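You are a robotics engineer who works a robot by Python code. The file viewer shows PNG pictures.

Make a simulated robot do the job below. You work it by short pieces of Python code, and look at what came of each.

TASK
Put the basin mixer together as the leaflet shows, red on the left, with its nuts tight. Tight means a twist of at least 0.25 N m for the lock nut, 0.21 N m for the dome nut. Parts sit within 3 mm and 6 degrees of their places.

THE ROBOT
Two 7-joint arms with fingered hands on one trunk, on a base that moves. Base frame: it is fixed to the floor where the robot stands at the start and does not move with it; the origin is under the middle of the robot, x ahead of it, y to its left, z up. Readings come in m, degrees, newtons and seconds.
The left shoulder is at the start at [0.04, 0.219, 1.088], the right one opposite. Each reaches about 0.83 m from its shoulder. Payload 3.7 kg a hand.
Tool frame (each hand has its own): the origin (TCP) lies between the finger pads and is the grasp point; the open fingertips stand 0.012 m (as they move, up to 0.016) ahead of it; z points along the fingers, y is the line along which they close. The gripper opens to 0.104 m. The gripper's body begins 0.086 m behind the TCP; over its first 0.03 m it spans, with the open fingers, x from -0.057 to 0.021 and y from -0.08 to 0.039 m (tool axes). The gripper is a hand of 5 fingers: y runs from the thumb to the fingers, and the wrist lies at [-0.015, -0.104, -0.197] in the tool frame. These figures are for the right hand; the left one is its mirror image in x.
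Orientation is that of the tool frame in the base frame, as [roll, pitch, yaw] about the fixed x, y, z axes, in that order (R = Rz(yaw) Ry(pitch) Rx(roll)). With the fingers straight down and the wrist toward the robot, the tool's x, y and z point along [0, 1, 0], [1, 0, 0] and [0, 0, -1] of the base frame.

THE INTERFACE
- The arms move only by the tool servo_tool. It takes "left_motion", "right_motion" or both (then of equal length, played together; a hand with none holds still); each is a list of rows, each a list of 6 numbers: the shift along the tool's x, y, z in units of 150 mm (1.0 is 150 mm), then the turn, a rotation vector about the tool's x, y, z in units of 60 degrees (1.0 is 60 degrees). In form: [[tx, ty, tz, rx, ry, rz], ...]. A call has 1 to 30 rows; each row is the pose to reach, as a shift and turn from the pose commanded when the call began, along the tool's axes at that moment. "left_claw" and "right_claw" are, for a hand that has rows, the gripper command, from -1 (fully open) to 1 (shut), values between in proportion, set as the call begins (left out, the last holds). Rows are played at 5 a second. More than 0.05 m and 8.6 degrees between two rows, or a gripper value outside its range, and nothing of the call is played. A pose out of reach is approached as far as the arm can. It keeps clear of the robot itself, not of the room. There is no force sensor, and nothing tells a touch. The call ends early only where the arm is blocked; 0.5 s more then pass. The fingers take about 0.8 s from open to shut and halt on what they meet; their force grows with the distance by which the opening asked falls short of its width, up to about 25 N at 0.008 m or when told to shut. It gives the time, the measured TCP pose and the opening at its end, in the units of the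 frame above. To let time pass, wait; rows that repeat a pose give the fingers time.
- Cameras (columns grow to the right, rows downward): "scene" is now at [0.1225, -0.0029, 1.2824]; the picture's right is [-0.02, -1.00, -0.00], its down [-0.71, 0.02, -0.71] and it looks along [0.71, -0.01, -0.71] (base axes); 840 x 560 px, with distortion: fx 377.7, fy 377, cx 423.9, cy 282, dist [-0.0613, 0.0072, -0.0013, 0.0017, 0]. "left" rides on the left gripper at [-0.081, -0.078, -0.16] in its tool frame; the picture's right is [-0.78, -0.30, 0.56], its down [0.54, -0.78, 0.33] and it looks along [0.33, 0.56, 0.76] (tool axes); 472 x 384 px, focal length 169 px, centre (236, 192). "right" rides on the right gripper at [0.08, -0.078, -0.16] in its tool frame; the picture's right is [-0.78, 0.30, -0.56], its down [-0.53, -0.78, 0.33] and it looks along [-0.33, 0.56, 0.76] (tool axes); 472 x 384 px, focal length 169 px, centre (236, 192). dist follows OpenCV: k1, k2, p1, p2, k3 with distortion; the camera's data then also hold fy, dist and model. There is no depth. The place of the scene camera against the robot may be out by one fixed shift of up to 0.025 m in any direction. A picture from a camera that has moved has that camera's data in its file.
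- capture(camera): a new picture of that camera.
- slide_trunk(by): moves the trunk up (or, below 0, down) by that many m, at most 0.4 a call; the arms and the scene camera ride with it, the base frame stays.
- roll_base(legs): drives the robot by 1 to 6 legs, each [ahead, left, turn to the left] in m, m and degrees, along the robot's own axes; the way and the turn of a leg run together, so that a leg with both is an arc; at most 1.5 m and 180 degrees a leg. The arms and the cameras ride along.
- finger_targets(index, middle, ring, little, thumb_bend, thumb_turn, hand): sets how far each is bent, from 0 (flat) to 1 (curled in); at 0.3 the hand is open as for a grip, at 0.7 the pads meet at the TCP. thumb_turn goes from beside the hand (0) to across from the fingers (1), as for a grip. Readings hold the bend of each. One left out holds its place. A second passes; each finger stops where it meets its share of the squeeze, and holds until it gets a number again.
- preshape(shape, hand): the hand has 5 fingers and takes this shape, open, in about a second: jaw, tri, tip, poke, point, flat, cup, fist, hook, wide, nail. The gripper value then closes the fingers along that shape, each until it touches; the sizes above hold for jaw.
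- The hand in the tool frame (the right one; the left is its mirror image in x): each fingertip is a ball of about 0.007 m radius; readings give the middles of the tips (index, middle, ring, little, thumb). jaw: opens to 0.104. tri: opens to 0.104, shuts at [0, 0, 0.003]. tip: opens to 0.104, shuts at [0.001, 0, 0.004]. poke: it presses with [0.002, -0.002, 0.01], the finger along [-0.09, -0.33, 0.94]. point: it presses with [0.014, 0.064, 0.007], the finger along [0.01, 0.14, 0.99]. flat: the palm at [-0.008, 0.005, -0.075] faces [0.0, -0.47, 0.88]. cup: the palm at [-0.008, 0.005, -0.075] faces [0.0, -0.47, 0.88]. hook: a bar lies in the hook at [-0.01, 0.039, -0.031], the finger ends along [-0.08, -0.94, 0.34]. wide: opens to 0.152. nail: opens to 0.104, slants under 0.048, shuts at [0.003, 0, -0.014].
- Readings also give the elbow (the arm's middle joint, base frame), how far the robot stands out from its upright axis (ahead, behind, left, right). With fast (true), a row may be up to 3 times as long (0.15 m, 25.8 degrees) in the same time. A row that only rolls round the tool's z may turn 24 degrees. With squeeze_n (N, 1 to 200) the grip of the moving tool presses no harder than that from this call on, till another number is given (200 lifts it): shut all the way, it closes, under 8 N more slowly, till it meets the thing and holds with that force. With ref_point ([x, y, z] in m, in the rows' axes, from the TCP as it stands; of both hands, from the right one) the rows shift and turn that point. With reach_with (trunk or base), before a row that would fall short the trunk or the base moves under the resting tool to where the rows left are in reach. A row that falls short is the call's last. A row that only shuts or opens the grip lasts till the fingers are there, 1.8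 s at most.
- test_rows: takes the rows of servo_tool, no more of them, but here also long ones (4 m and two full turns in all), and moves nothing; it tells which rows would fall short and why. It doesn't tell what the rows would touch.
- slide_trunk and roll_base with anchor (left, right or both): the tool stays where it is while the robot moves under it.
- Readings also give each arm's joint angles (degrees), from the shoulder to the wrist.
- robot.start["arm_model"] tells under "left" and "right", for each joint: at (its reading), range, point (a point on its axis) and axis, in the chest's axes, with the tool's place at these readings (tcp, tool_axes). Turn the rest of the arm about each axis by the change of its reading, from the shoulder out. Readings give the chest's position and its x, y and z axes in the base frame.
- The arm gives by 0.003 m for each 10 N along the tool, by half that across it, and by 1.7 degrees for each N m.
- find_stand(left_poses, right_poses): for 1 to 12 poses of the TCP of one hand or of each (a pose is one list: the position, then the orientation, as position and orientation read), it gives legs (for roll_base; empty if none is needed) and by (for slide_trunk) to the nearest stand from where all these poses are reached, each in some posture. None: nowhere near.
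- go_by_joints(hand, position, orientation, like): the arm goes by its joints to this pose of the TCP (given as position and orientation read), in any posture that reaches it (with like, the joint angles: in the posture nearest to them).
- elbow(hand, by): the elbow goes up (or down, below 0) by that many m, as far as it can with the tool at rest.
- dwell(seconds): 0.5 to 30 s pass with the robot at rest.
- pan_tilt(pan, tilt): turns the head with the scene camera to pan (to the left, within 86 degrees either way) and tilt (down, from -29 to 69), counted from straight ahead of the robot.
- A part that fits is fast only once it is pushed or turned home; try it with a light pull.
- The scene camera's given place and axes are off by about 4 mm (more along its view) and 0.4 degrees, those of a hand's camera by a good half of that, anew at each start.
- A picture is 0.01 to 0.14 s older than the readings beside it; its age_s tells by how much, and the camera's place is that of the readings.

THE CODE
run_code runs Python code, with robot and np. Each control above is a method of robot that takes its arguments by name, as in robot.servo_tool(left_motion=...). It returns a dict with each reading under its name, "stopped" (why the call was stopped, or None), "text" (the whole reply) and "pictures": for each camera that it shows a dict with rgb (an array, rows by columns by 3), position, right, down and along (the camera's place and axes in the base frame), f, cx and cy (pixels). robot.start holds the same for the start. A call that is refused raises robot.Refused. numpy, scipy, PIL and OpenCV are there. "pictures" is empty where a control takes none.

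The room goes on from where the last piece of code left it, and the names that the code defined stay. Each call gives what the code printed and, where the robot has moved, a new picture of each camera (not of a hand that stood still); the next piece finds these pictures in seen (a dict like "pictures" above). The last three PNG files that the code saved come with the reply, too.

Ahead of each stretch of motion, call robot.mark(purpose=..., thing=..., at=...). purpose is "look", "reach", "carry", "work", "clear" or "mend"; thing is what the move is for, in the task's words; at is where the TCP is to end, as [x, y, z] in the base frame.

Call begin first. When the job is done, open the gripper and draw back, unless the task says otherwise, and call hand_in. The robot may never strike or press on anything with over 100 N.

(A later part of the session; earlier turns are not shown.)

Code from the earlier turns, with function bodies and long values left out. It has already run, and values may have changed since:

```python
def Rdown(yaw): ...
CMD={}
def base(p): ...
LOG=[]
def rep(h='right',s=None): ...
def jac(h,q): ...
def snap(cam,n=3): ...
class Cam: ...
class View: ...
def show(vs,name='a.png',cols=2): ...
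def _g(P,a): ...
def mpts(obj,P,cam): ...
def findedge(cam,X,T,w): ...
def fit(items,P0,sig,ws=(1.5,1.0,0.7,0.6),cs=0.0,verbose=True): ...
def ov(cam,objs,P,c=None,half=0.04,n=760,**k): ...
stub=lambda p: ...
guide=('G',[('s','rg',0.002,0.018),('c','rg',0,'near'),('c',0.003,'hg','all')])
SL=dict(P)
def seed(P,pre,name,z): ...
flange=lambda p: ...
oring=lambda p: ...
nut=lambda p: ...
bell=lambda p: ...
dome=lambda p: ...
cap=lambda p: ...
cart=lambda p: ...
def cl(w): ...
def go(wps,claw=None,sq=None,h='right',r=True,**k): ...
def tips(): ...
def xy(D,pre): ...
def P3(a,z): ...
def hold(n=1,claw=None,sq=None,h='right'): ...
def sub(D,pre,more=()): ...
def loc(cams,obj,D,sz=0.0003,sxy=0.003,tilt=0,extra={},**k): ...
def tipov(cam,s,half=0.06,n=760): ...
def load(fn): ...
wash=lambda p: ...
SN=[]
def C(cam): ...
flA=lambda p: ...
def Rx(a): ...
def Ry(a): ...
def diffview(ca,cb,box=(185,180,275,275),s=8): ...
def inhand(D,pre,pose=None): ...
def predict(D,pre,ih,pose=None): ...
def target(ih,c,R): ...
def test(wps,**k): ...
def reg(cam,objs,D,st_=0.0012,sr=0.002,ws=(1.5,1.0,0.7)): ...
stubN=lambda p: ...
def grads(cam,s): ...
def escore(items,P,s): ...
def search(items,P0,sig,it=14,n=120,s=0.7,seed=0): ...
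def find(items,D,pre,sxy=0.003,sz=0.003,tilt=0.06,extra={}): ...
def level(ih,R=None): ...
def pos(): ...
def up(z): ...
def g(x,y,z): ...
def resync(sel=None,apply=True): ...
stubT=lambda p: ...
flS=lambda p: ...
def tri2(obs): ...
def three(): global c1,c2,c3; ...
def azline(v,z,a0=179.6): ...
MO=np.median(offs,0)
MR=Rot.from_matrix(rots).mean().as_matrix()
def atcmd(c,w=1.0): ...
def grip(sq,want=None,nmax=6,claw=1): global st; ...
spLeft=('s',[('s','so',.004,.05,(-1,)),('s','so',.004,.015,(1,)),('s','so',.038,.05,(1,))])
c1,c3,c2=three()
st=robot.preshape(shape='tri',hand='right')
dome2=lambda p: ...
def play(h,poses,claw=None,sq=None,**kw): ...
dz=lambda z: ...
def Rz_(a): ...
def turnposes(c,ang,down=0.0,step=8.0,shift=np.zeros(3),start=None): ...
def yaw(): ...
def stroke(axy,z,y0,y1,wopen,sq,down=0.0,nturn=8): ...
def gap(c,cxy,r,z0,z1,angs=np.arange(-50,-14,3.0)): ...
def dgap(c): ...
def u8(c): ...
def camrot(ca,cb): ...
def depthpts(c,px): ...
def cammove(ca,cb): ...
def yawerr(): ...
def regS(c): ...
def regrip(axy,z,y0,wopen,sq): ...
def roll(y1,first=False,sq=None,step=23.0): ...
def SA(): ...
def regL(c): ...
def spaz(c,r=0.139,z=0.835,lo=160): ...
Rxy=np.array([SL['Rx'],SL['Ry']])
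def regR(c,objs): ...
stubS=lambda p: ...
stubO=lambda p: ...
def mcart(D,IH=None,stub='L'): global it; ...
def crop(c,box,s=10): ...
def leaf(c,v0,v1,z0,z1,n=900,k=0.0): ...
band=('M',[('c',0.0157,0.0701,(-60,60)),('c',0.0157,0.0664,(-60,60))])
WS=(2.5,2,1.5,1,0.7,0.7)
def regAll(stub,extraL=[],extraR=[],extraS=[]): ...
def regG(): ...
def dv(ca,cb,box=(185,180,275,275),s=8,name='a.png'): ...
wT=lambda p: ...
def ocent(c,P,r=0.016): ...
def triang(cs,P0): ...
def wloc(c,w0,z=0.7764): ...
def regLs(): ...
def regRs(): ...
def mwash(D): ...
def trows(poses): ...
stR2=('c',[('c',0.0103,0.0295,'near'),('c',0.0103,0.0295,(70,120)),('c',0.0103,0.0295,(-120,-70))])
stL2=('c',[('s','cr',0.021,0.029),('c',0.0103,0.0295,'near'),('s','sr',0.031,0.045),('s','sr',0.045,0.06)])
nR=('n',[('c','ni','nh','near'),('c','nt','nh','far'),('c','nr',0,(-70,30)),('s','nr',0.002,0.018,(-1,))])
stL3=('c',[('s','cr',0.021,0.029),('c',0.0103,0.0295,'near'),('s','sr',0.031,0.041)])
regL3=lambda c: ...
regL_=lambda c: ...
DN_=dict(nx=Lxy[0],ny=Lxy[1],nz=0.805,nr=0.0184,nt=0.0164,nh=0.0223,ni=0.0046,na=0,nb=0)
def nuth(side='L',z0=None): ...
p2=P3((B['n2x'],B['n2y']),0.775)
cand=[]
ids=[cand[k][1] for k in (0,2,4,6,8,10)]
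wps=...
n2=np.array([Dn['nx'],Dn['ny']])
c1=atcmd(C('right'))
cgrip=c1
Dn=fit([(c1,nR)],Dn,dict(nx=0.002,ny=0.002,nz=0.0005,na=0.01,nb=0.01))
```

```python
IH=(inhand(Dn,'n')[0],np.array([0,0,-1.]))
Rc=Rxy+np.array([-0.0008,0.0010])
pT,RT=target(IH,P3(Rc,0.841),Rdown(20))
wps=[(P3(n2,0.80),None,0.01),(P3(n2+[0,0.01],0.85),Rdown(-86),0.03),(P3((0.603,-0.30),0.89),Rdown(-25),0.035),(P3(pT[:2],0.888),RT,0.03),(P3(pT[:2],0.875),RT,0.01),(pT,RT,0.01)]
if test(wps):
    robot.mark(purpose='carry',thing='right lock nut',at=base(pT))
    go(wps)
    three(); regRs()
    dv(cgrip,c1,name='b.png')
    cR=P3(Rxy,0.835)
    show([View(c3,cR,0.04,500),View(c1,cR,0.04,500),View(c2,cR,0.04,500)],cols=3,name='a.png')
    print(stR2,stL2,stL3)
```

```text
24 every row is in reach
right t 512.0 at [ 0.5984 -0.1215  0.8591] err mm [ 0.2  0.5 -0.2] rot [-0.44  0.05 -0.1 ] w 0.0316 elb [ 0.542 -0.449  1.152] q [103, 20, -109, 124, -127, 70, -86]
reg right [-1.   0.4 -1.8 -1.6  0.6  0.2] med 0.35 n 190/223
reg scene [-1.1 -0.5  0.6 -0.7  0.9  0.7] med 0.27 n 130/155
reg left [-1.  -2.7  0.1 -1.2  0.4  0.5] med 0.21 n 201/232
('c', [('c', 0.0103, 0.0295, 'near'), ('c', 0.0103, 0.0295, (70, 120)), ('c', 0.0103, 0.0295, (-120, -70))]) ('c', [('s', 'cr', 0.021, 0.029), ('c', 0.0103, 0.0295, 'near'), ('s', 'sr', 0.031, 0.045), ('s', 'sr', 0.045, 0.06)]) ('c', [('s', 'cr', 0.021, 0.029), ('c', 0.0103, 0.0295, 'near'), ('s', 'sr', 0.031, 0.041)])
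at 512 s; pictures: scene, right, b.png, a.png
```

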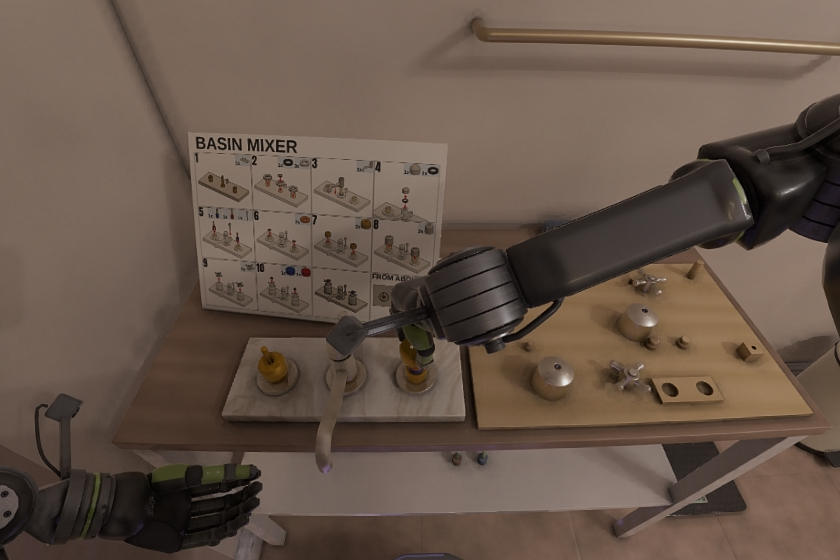

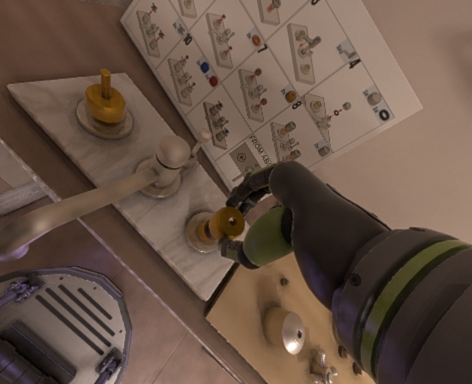

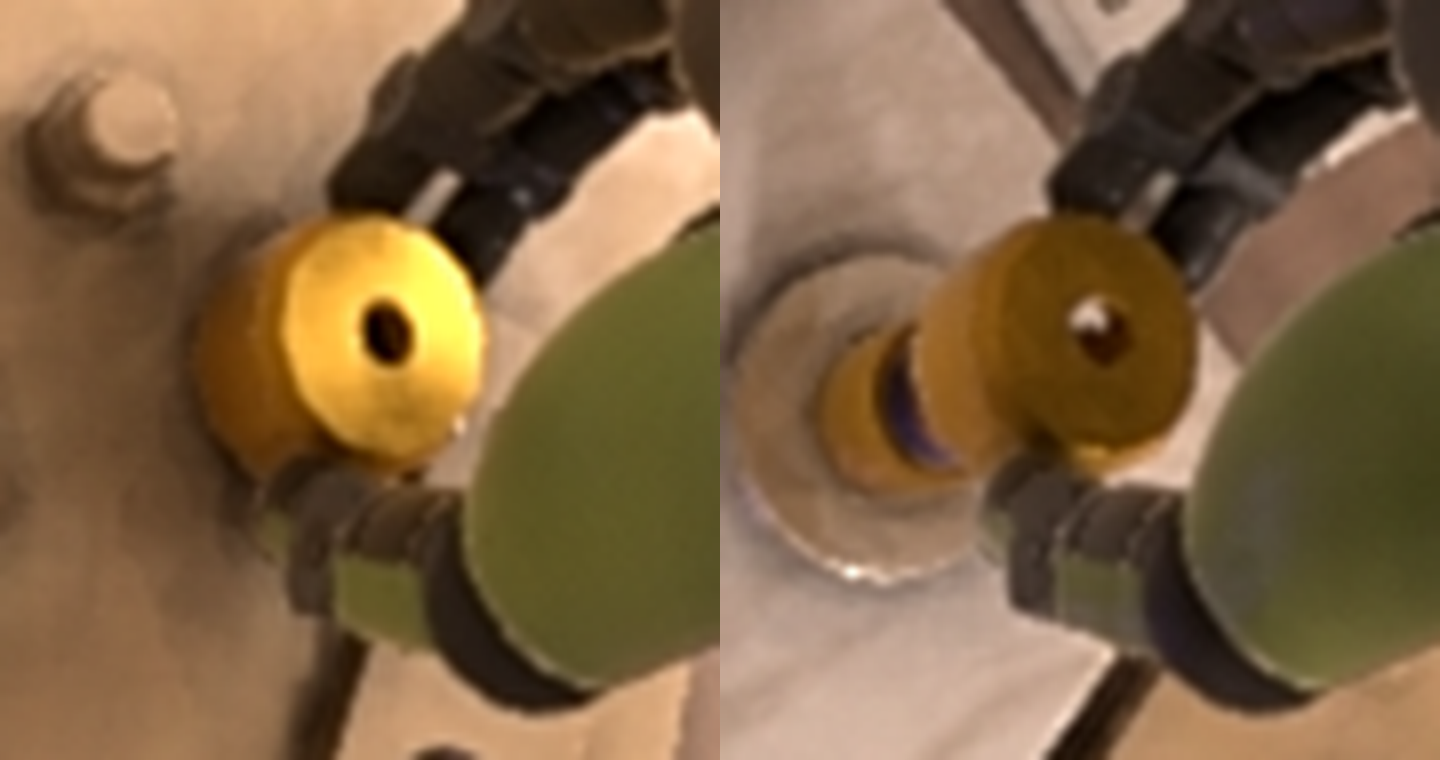

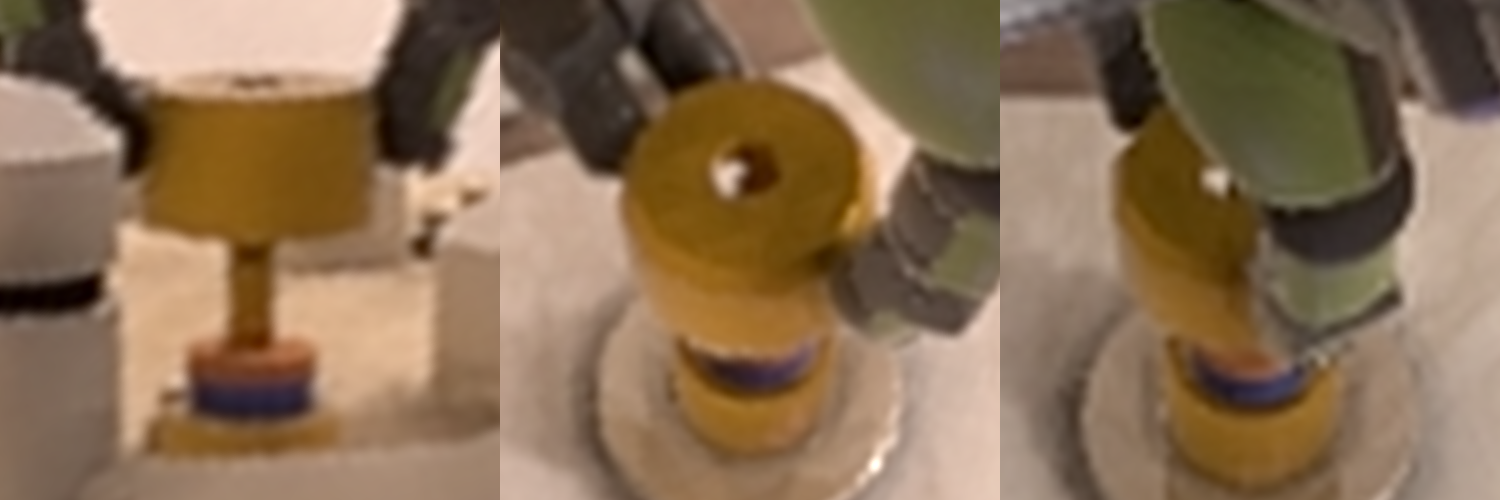

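```python
Dp=predict(Dn,'n',IH)
nL2=('n',[('c','nr',0,(-70,70)),('s','nr',0.001,0.010),('c','nt','nh',(-70,70))])
nR2=('n',[('c','ni','nh','near'),('c','nt','nh',(100,260)),('c','nr',0,(-70,30)),('s','nr',0.002,0.018,(-1,))])
Dq=fit([(c1,nR2),(c3,nL2)],Dp,dict(nx=0.002,ny=0.002,nz=0.001,na=0.02,nb=0.02))
Ds=dict(cx=Rxy[0],cy=Rxy[1],cz=0.7893,ca=0,cb=0,cr=0.0102,sr=0.0039)
stL4=('c',[('s','cr',0.021,0.028),('s','sr',0.032,0.048)])
stR4=('c',[('c','cr',0.0205,(-60,60))])
Ds=fit([(c3,stL4),(c1,stR4),(c2,stR4)],Ds,dict(cx=0.0007,cy=0.0007,ca=0.01,cb=0.01))
top=lambda D,p,h:np.array([D[p+'x']+D[p+'a']*h,D[p+'y']+D[p+'b']*h])
print('nut hole',top(Dq,'n',0.02)*1e3,'stem tip',top(Ds,'c',0.064)*1e3,'pred',top(Dp,'n',0.02)*1e3)
DD={**Dq,**Ds}
show([ov(c3,[nL2,stL4],DD,cR,0.035,700),ov(c1,[nR2,stR4],DD,cR,0.035,700)])
```

```text
nx=596.4(0.2) ny=-120.8(0.2) nz=839.5(0.2) na=-11.4(10.2) nb=9.8(11.9) | med res 0.21 px
cx=599.0(0.3) cy=-123.5(0.3) ca=-0.1(8.4) cb=-6.1(9.4) | med res 0.20 px
nut hole [ 596.1767 -120.6441] stem tip [ 598.9726 -123.8947] pred [ 597.7564 -121.4347]
at 512 s; pictures: a.png
```

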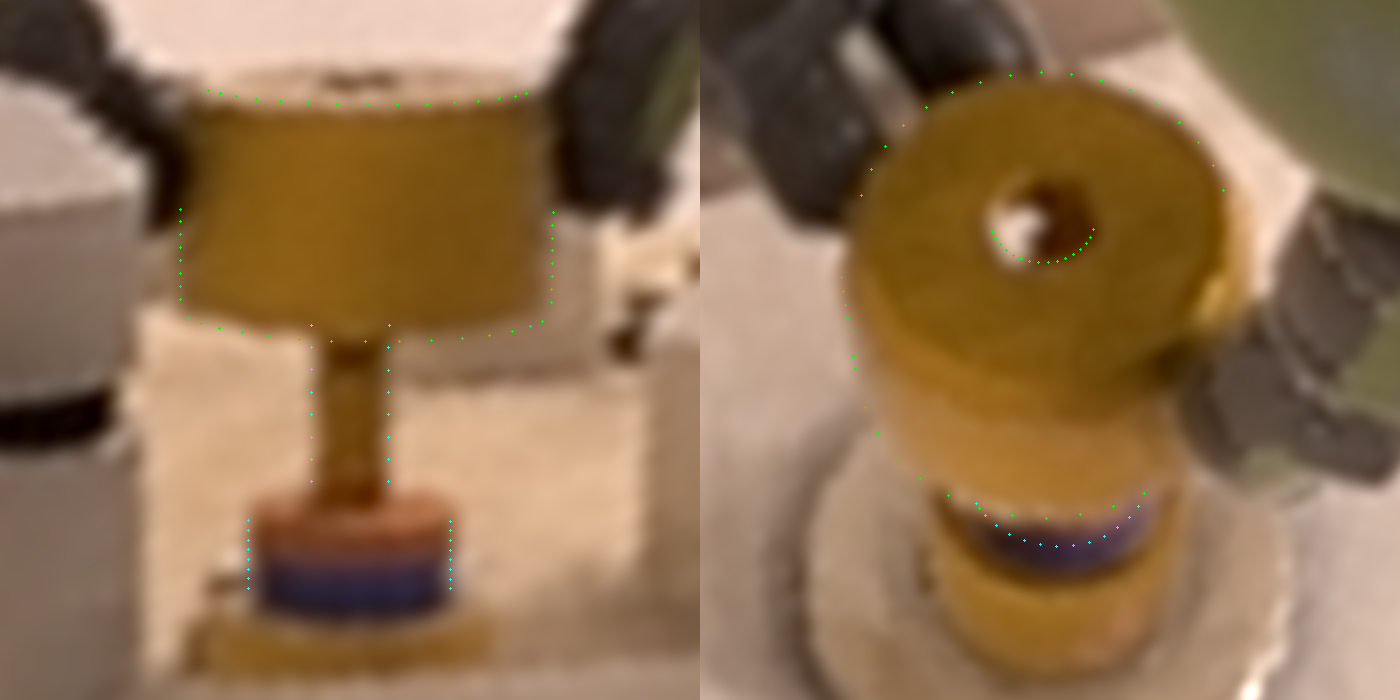

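```python
pT=pos()+np.array([0.0023,-0.0023,-0.002])
robot.mark(purpose='carry',thing='right lock nut',at=base(pT))
go([(pT,None,0.003)])
three(); regRs()
Dp={**Dq,'nx':Dq['nx']+0.0023,'ny':Dq['ny']-0.0023,'nz':Dq['nz']-0.002,'na':0,'nb':0}
nS2=('n',[('s','nr',0.002,0.018,(-1,)),('c','nr',0,(-80,0)),('c','nt','nh',(220,330))])
Dq2=fit([(c1,nR2),(c3,nL2),(c2,nS2)],Dp,dict(nx=0.002,ny=0.002,nz=0.001,na=0.02,nb=0.02))
Ds=dict(cx=Rxy[0],cy=Rxy[1],cz=0.7893,ca=0,cb=0,cr=0.0096,sr=0.0036)
stL4=('c',[('s','cr',0.021,0.028),('s','sr',0.032,0.046)])
Ds=fit([(c3,stL4)],Ds,dict(cx=0.0005,cy=0.0005,ca=0.01,cb=0.01))
print('nut hole',top(Dq2,'n',0.02)*1e3,'stem tip',top(Ds,'c',0.064)*1e3)
DD={**Dq2,**Ds}
show([ov(c3,[nL2,stL4],DD,cR,0.035,600),ov(c1,[nR2],DD,cR,0.035,600),ov(c2,[nS2],DD,cR,0.035,600)],cols=3)
```

```text
right t 512.9 at [ 0.6004 -0.125   0.8564] err mm [-0.1 -0.7 -0.9] rot [-0.44  0.05 -0.1 ] w 0.0316 elb [ 0.538 -0.45   1.149] q [103, 21, -109, 124, -127, 70, -86]
reg right [-0.9 -0.3 -0.7  0.2  1.2 -1. ] med 0.38 n 181/223
reg scene [-1.5 -0.8  1.3 -0.7  0.9  0.4] med 0.26 n 137/155
reg left [-0.9 -2.9 -0.1 -1.6 -0.2  0.3] med 0.20 n 197/232
nx=598.8(0.2) ny=-123.7(0.2) nz=837.6(0.2) na=3.0(10.3) nb=20.9(11.7) | med res 0.31 px
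cx=598.4(0.3) cy=-122.4(0.5) ca=0.6(8.0) cb=0.6(9.8) | med res 0.10 px
nut hole [ 598.9033 -123.3268] stem tip [ 598.4729 -122.3914]
at 513 s; pictures: scene, right, a.png
```

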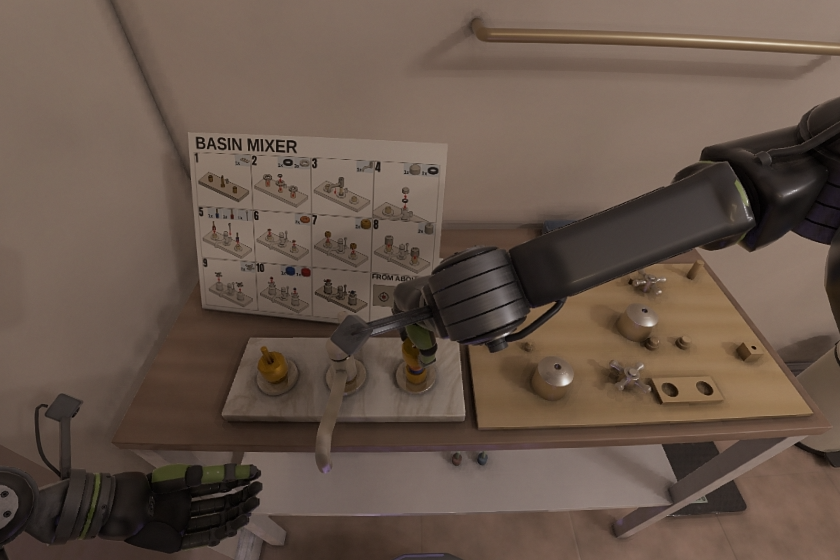

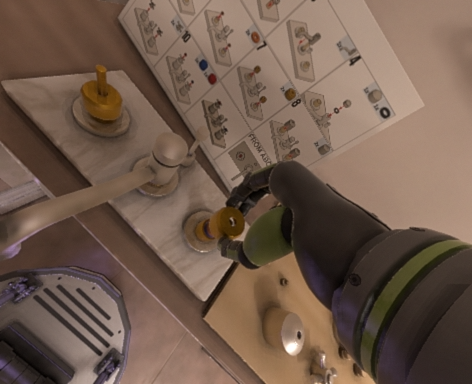

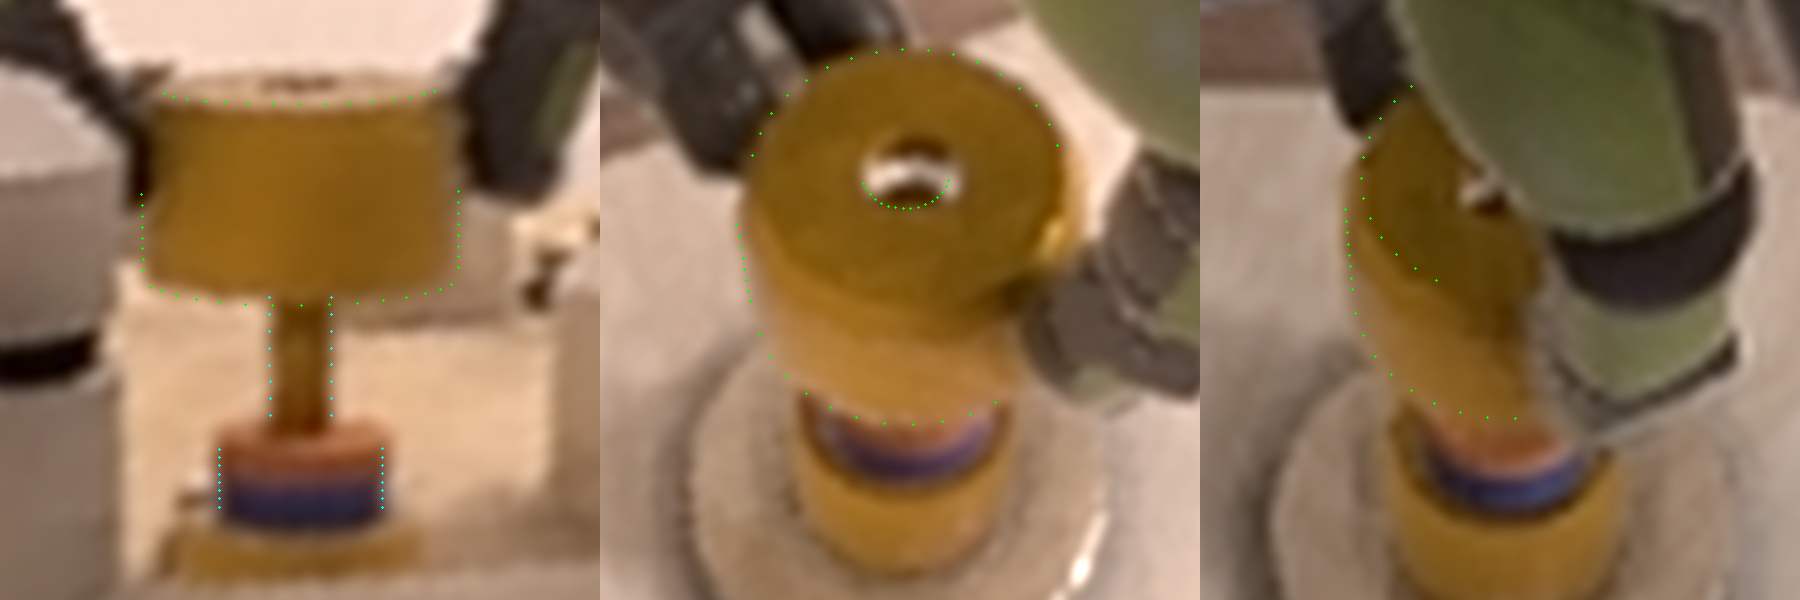

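```python
pT=pos()+np.array([-0.0001,0.0003,-0.009])
robot.mark(purpose='carry',thing='right lock nut',at=base(pT))
go([(pT,None,0.003)])
three(); regRs()
Dp={**Dq2,'nz':Dq2['nz']-0.009,'na':0,'nb':0}
nR3=('n',[('c','ni','nh','near'),('c','nt','nh',(100,150)),('c','nt','nh',(210,260)),('c','nr',0,(-70,30)),('s','nr',0.002,0.018,(-1,))])
Dq3=fit([(c1,nR3),(c3,nL2),(c2,nS2)],Dp,dict(nx=0.002,ny=0.002,nz=0.002,na=0.02,nb=0.02))
show([ov(c3,[nL2],Dq3,cR,0.035,600),ov(c1,[nR3],Dq3,cR,0.035,600),ov(c2,[nS2],Dq3,cR,0.035,600)],cols=3)
```

```text
right t 514.2 at [ 0.6001 -0.1249  0.8476] err mm [-0.3 -0.9 -0.7] rot [-0.44  0.05 -0.1 ] w 0.0319 elb [ 0.538 -0.45   1.141] q [102, 20, -110, 124, -129, 70, -85]
reg right [-0.6 -0.1 -1.3 -0.8  0.8 -1.1] med 0.39 n 178/223
reg scene [-1.5 -0.8  1.  -0.3  1.1 -0.3] med 0.29 n 132/155
reg left [-1.  -3.  -0.  -1.7 -0.   0.6] med 0.20 n 194/232
nx=598.9(0.2) ny=-123.4(0.2) nz=828.8(0.2) na=-3.4(11.1) nb=9.0(11.2) | med res 0.29 px
at 514 s; pictures: scene, right, a.png
```

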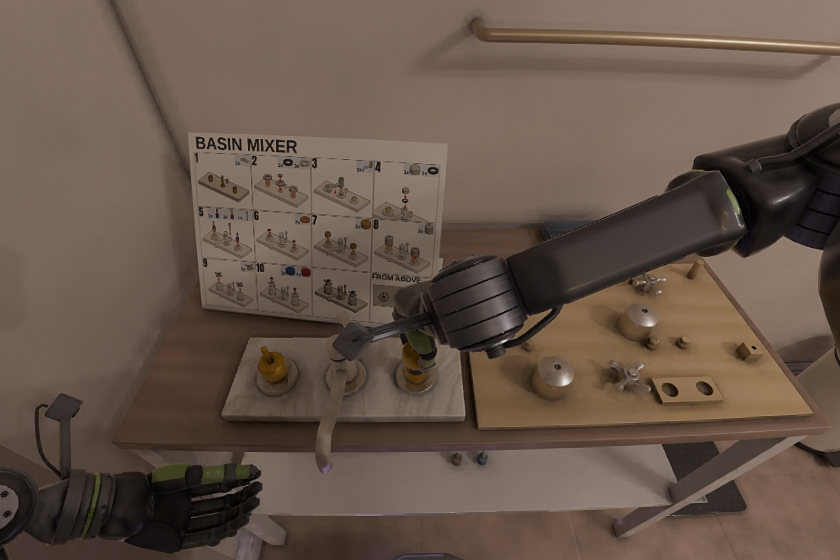

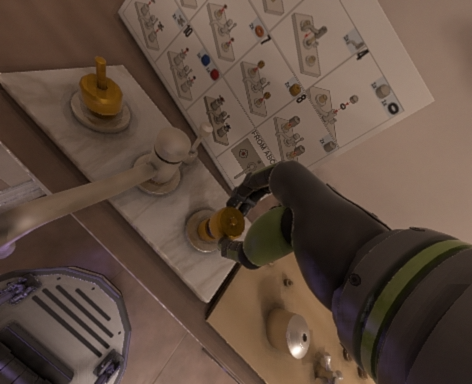

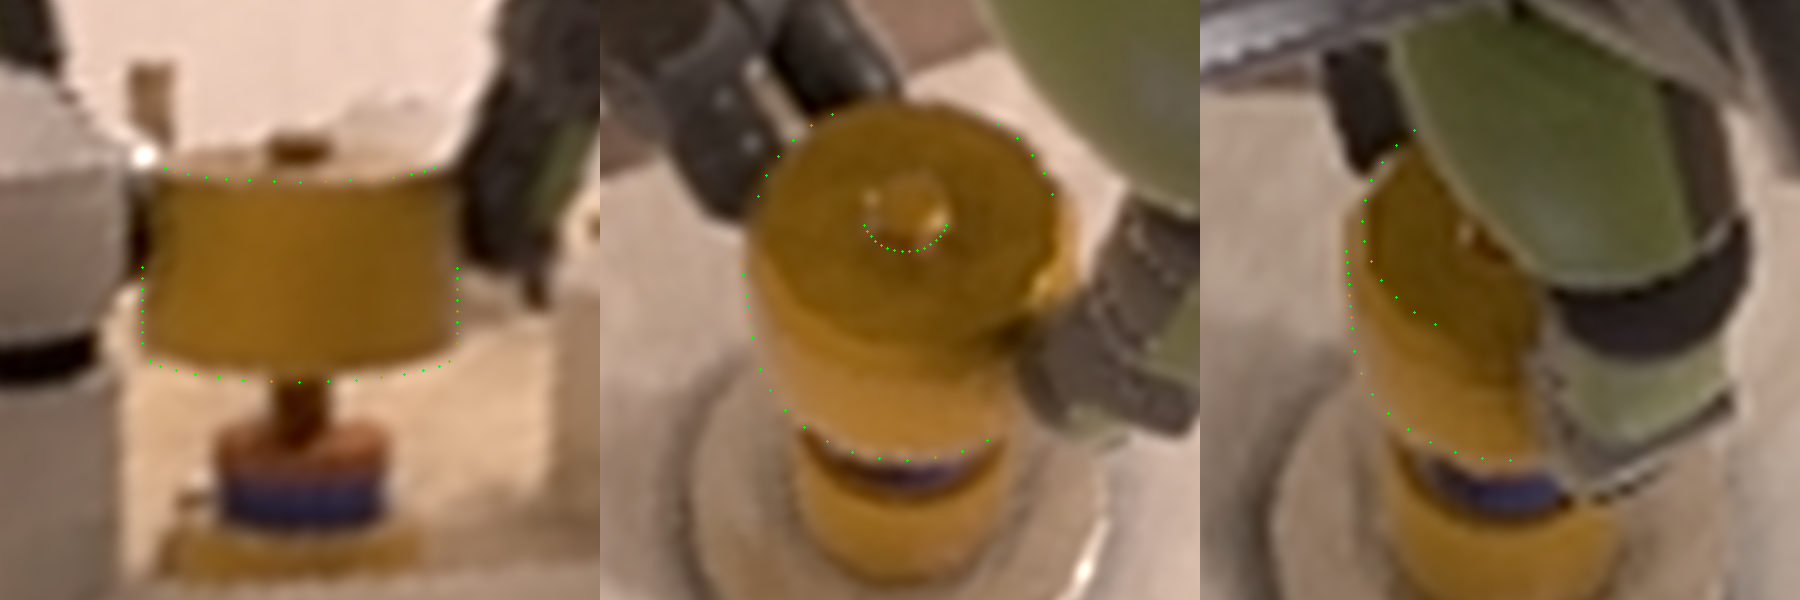

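```python
pT=pos()+np.array([-0.0002,0.0004,-0.0245])
robot.mark(purpose='carry',thing='right lock nut',at=base(pT))
go([(pT+dz(0.007),None,0.006),(pT,None,0.003)])
three()
regR(c1,[flS('L'),flS('M'),flS('R'),guide])
regR3_=lambda c:reg(c,[flS('L'),('L',[('s','ro',0.011,0.019)]),spLeft,flS('M'),band,guide],SL,ws=WS)
regR3_(c3); reg(c2,[flS('L'),flS('R'),flS('M')],SL,ws=WS)
Dp={**Dq3,'nz':Dq3['nz']-0.024,'na':0,'nb':0}
nL3=('n',[('s','nr',0.007,0.014),('c','nt','nh',(-70,70)),('c','nt','nh',(110,160)),('c','nt','nh',(200,250))])
Dq4=fit([(c1,nR3),(c3,nL3)],Dp,dict(nx=0.002,ny=0.002,nz=0.002,na=0.02,nb=0.02))
cR2=P3(Rxy,0.815)
show([ov(c3,[nL3],Dq4,cR2,0.035,600),ov(c1,[nR3],Dq4,cR2,0.035,600),View(c3,P3((0.54,-0.02),0.85),0.12,600)],cols=3)
```

```text
right t 515.7 at [ 0.6    -0.1234  0.8239] err mm [-0.2  0.2  0.1] rot [-0.48  0.14  0.1 ] w 0.0322 elb [ 0.544 -0.447  1.124] q [98, 20, -112, 123, -133, 69, -84]
reg right [-2.3 -0.4  0.3  0.8  0.8 -2.3] med 0.20 n 163/191
reg left [-0.9 -3.2  0.1 -1.5  0.2  0.5] med 0.22 n 184/216
reg scene [-1.4 -0.7  0.9 -0.2  1.2 -0.5] med 0.20 n 111/123
nx=597.7(0.3) ny=-122.6(0.2) nz=804.4(0.2) na=2.5(11.0) nb=-16.2(10.2) | med res 0.24 px
at 516 s; pictures: scene, right, a.png
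```

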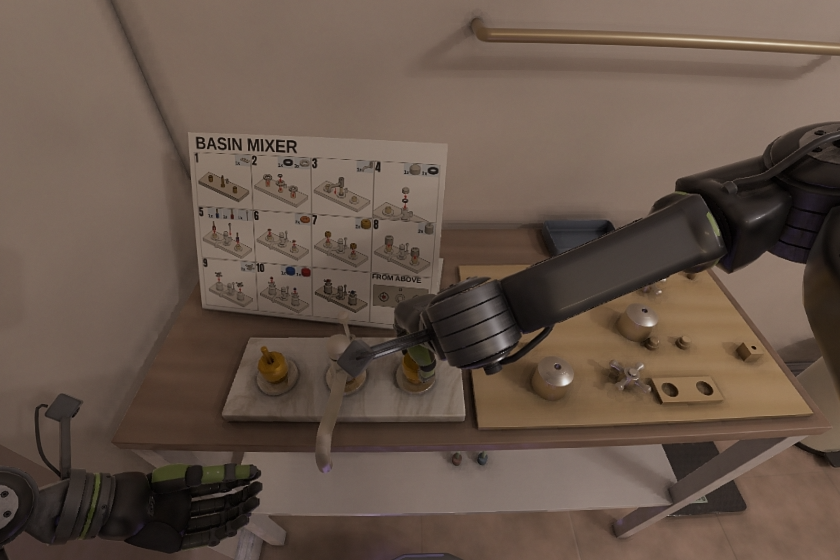

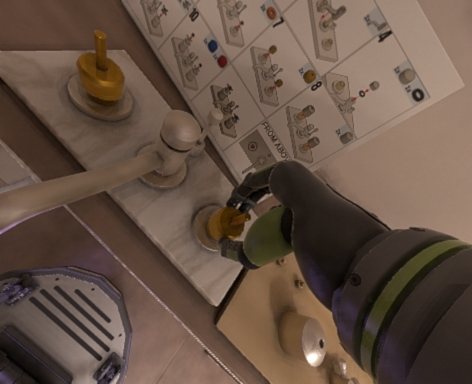

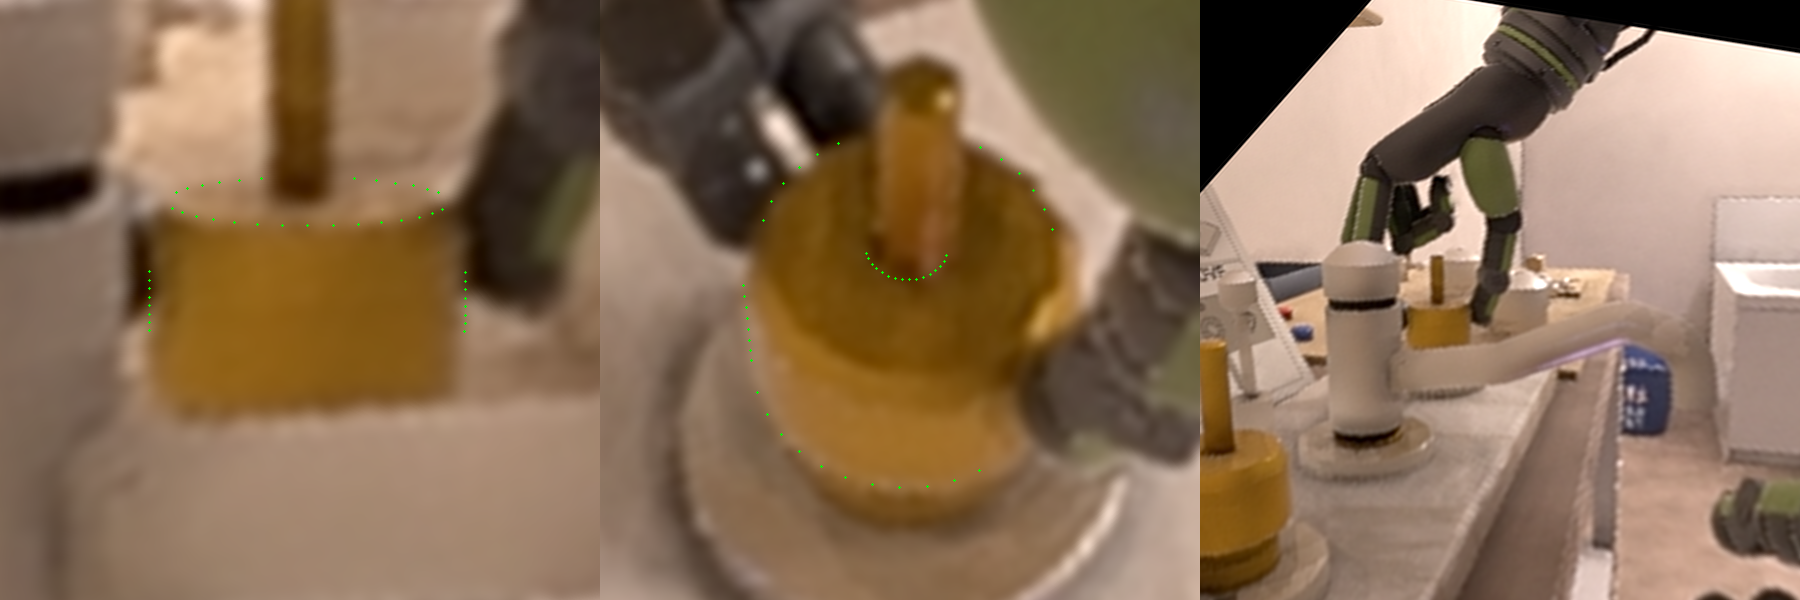

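```python
Rax=(pos()+CMD['right'][1]@IH[0])[:2]; print(Rax)
ps=turnposes(P3(Rax,pos()[2]),-125,down=0.0,step=8.4)
ps=[(p-dz(0.002*min(1,(i+1)/4)),R) for i,(p,R) in enumerate(ps)]
t=trows(ps); print(t.split('\n')[0])
if t.startswith('every'):
    robot.mark(purpose='work',thing='right lock nut',at=base(ps[-1][0]))
    play('right',ps); rep(); print(tips()[[0,1,4]],yawerr()); print([l for l in st['text'].split('\n') if 'allow' in l])
    three(); regR3_(c3)
    show([ov(c3,[nL3],Dq4,cR2,0.035,600),View(c1,cR2,0.035,600),View(c2,cR2,0.035,600)],cols=3)
```

```text
[ 0.5998 -0.123 ]
every row is in reach
right t 519.2 at [ 0.5953 -0.1209  0.8227] err mm [-3.7  2.2  0.9] rot [-0.48  0.13  0.2 ] w 0.0322 elb [ 0.553 -0.301  1.08 ] q [89, -6, -102, 77, -83, 115, 8]
[[ 0.0081  0.0215  0.0039]
 [-0.009   0.0207  0.0038]
 [ 0.0009 -0.025   0.0036]] 0.19999873075864208
["right joints allow a turn about the tool's z of: [170.0, -180.0]"]
reg left [-0.4 -2.5 -0.6 -1.6  0.4  0.6] med 0.21 n 181/216
at 519 s; pictures: scene, right, a.png
```

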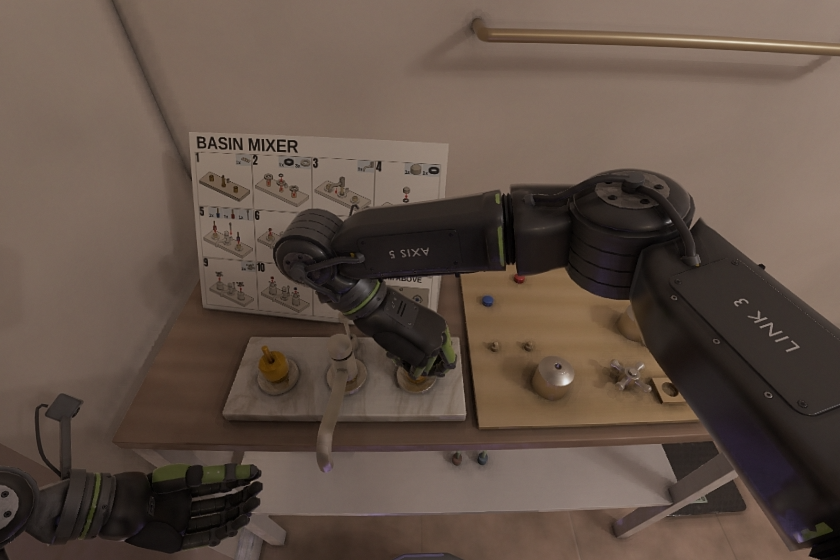

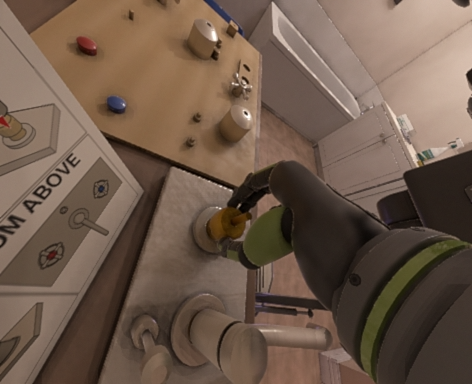

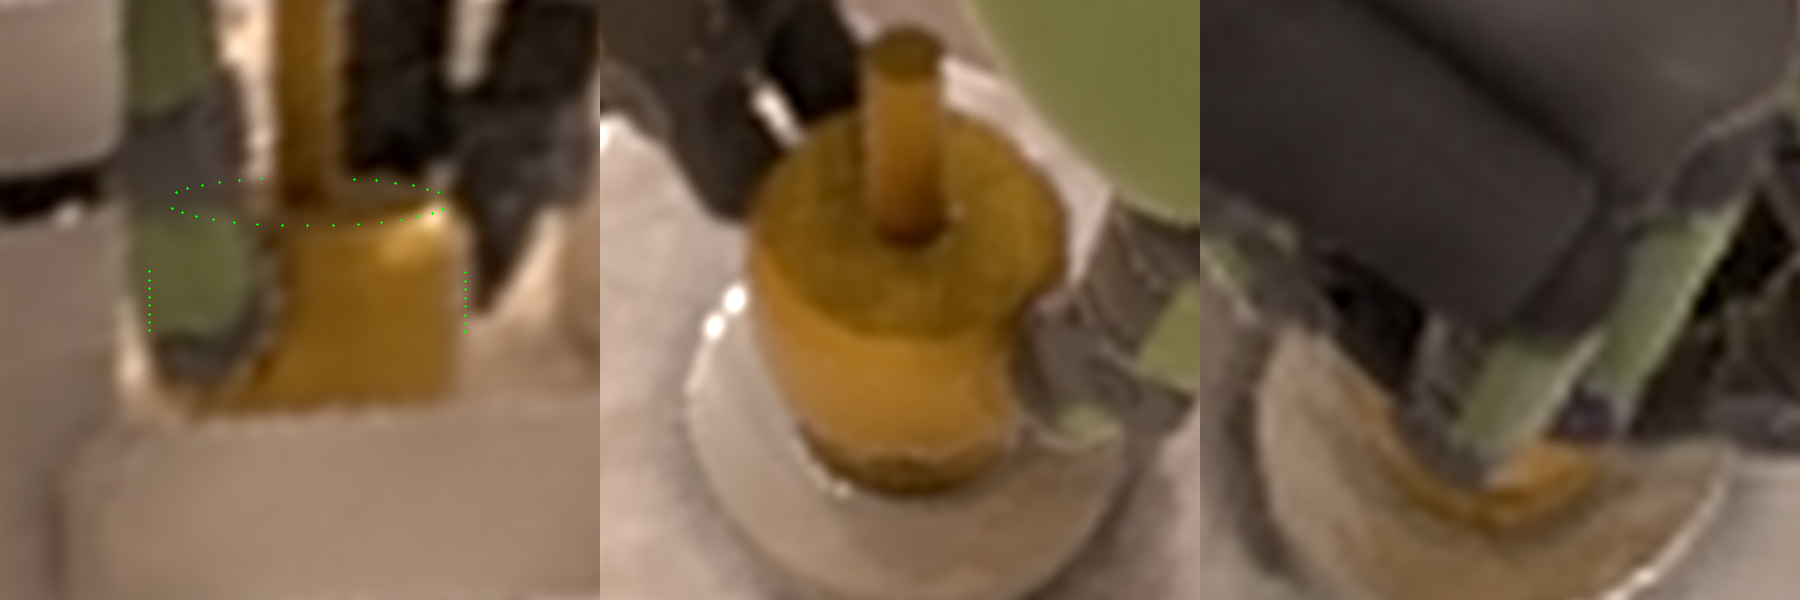

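```python
atcmd(c1); reg(c1,[flS('M'),flS('R'),guide],SL,st_=0.003,ws=(2.5,2,1.5,1.0,0.7,0.7))
print('camera-implied TCP', c1.o-(c1.M@MR.T)@MO, 'CMD',pos())
Dq5=fit([(c1,nR3)],{**Dq4,'na':0,'nb':0},dict(nx=0.0007,ny=0.0007,nz=0.002))
for L_ in LOG[-3:]: print(L_[1][0],L_[2][0])
for ya in (-70,-80,-90,-100):
    ps=[(P3(Rax,0.821),Rdown(y)) for y in list(np.linspace(-105,78,9))+list(np.linspace(78,ya,9))]
    print(ya,trows(ps).split('\n')[0])
print(st['text'])
```

```text
reg right [-1.1 -0.4  0.7  0.4  0.8  2.2] med 0.20 n 142/150
camera-implied TCP [ 0.5979 -0.1236  0.8226] CMD [ 0.599  -0.1231  0.8218]
nx=598.6(0.4) ny=-122.9(0.3) nz=805.1(0.7) | med res 0.17 px
[ 0.6004 -0.124   0.8483] [ 0.6001 -0.1249  0.8476]
[ 0.6002 -0.1236  0.8238] [ 0.6    -0.1234  0.8239]
[ 0.599  -0.1231  0.8218] [ 0.5953 -0.1209  0.8227]
-70 every row is in reach
-80 every row is in reach
-90 every row is in reach
-100 every row is in reach
time_s: 519.2
left_position: [0.4154, 0.1976, 0.8001]
left_orientation: [-97.2, 1.5, -146.9]
left_grip_width: 0.0111
left_shape: jaw
left_bend: [0.66, 0.66, 0.66, 0.65, 0.66, 1.0]
left_fingertips: [[-0.0059, 0.012, 0.0034], [0.0105, 0.0118, 0.0038], [0.0271, 0.0131, -0.0005], [0.0432, 0.0157, -0.0119], [0.0001, -0.0134, 0.0035]]
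left_joint angles: [-31.4, 22.4, 31.9, 135.9, 80.5, -95.4, 113.9]
left_elbow: [0.046, 0.2345, 0.8342]
right_position: [0.606, 0.0426, 0.8227]
right_orientation: [179.5, 0.0, 0.7]
right_grip_width: 0.0322
right_shape: tri
right_bend: [0.59, 0.6, 1.0, 1.0, 0.58, 1.0]
right_fingertips: [[0.0081, 0.0215, 0.0039], [-0.009, 0.0207, 0.0038], [-0.0249, -0.003, -0.0661], [-0.0367, -0.005, -0.0708], [0.0009, -0.025, 0.0036]]
right_joint angles: [88.7, -6.4, -101.7, 76.6, -83.2, 115.4, 8.4]
right_elbow: [0.6132, -0.142, 1.08]
right joints allow a turn about the tool's z of: [170.0, -180.0]
trunk travel left (down, up): [-0.326, 0.146]
robot x, y, heading: [0.2267, -0.0777, 15.6]
stands out: [0.451, 0.387, 0.435, 0.276]
chest position: [0.2304, -0.0737, 1.0897]
chest axes: [[0.9635, 0.2677, 0.0006], [-0.2677, 0.9635, -0.0023], [-0.0012, 0.002, 1.0]]
head pan, tilt: [-1.2, 45.0]
at 519 s; pictures: scene
```

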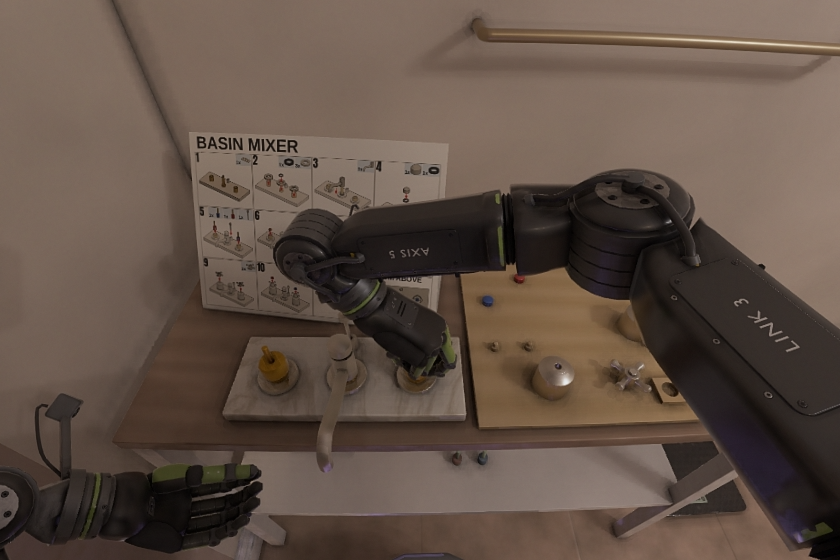

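```python
nL5=('n',[('c','nt','nh',(0,70)),('s','nr',0.007,0.017,(1,))])
NR=[]
def nuthR(z0):
    ca=atcmd(C('right')); cb=C('left')
    import io,contextlib
    with contextlib.redirect_stdout(io.StringIO()):
        reg(ca,[flS('M'),flS('R'),guide],SL,st_=0.002,ws=(2.5,2,1.5,1.0,0.7,0.7)); regR3_(cb)
    D0={**DN_,'nx':0.5985,'ny':-0.1226,'nz':z0}
    da=fit([(ca,nR3)],D0,dict(nx=0.0001,ny=0.0001,nz=0.001),ws=(1.0,0.7,0.6),verbose=False)
    db=fit([(cb,nL5)],D0,dict(nx=0.0003,ny=0.0003,nz=0.001),ws=(1.0,0.7,0.6),verbose=False)
    NR.append((ca,cb,da,db)); tcp=ca.o-(ca.M@MR.T)@MO
    print('   nut z right %.2f left %.2f'%(da['nz']*1e3,db['nz']*1e3),'yawerr %.2f'%yawerr(),'tips x',tips()[[0,1,4],0],'tcp-cmd',((tcp-pos())*1e3).round(1)); return (da['nz']+db['nz'])/2
zn=nuthR(0.8043)
Rax=np.array([0.5994,-0.1231])
for k in range(2):
    zt=0.8215-0.0007*k
    robot.mark(purpose='work',thing='right lock nut',at=base(P3(Rax,zt)))
    stroke(Rax,zt,80,-95,0.052,200,nturn=8)
    zn=nuthR(zn-0.0006)
    if yawerr()>0.5 or tips()[4,0]<-0.003: break
show([ov(NR[0][1],[nL5],NR[0][3],cR2,0.03,500),ov(NR[-1][1],[nL5],NR[-1][3],cR2,0.03,500),ov(NR[0][0],[nR3],NR[0][2],cR2,0.03,500),ov(NR[-1][0],[nR3],NR[-1][2],cR2,0.03,500)],cols=2)
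```

```text
nut z right 805.28 left 804.67 yawerr 0.20 tips x [ 0.0081 -0.009   0.0009] tcp-cmd [-1.1 -0.6  0.8]
right t 527.2 at [ 0.5965 -0.1201  0.8202] err mm [-2.9  3.  -1.3] rot [ 0.03  0.3  -0.  ] w 0.0276 elb [ 0.552 -0.303  1.078] q [89, -6, -102, 81, -88, 115, 2]
   nut z right 804.50 left 803.98 yawerr -0.00 tips x [ 0.0089 -0.0102 -0.0011] tcp-cmd [-2.   0.7 -1. ]
right t 535.5 at [ 0.5971 -0.1215  0.8202] err mm [-2.3  1.6 -0.6] rot [-0.11 -0.09 -0.  ] w 0.0272 elb [ 0.556 -0.304  1.076] q [89, -6, -102, 81, -88, 115, 2]
   nut z right 803.69 left 802.82 yawerr -0.00 tips x [ 0.0076 -0.0087 -0.0017] tcp-cmd [-0.6  0.  -1.1]
at 535 s; pictures: scene, right, a.png
```

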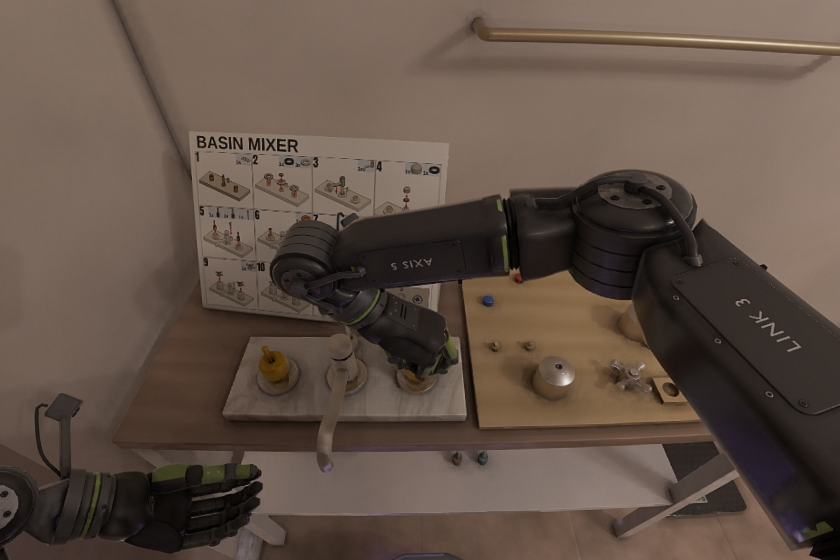

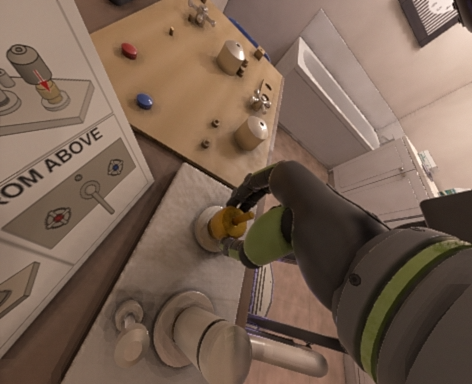

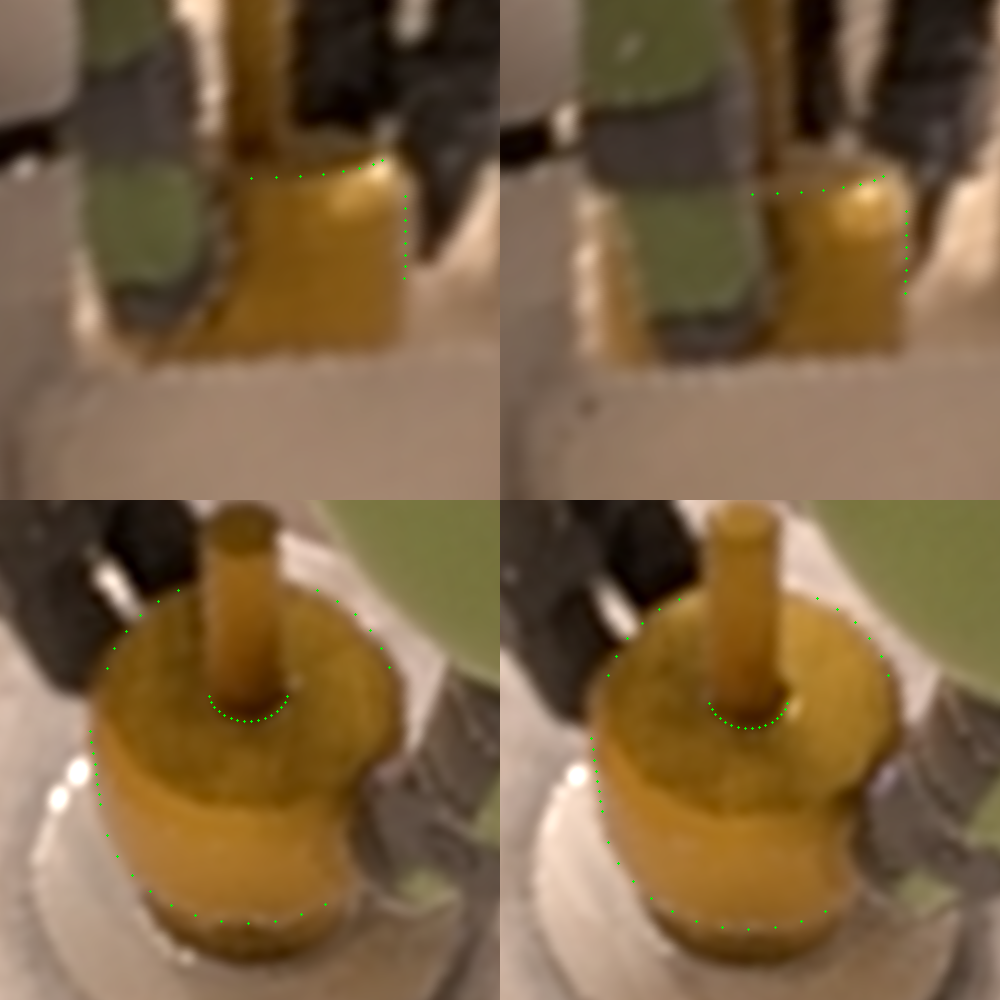

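```python
for k in range(2):
    zt=0.8195-0.0012*k
    robot.mark(purpose='work',thing='right lock nut',at=base(P3(Rax,zt)))
    stroke(Rax,zt,80,-95,0.052,200,nturn=8)
    zn=nuthR(zn-0.0007)
    if yawerr()>0.5 or tips()[4,0]<-0.004: break
show([ov(NR[0][1],[nL5],NR[0][3],cR2,0.03,500),ov(NR[-1][1],[nL5],NR[-1][3],cR2,0.03,500),ov(NR[0][0],[nR3],NR[0][2],cR2,0.03,500),ov(NR[-1][0],[nR3],NR[-1][2],cR2,0.03,500)],cols=2)
```

```text
right t 543.5 at [ 0.598  -0.1205  0.8187] err mm [-1.4  2.6 -0.8] rot [-0.08  0.21  0.3 ] w 0.0266 elb [ 0.558 -0.301  1.075] q [88, -6, -102, 81, -89, 115, 2]
   nut z right 803.05 left 802.20 yawerr 0.30 tips x [ 0.0085 -0.0107 -0.0033] tcp-cmd [-0.6  0.7 -1. ]
right t 552.0 at [ 0.5976 -0.1185  0.8174] err mm [-1.8  4.6 -0.9] rot [-0.13 -0.39 -0.1 ] w 0.0276 elb [ 0.554 -0.304  1.074] q [88, -6, -102, 81, -89, 115, 2]
   nut z right 802.23 left 801.46 yawerr -0.10 tips x [ 0.0085 -0.011  -0.0023] tcp-cmd [ 0.7  1.6 -1. ]
at 552 s; pictures: scene, right, a.png
```

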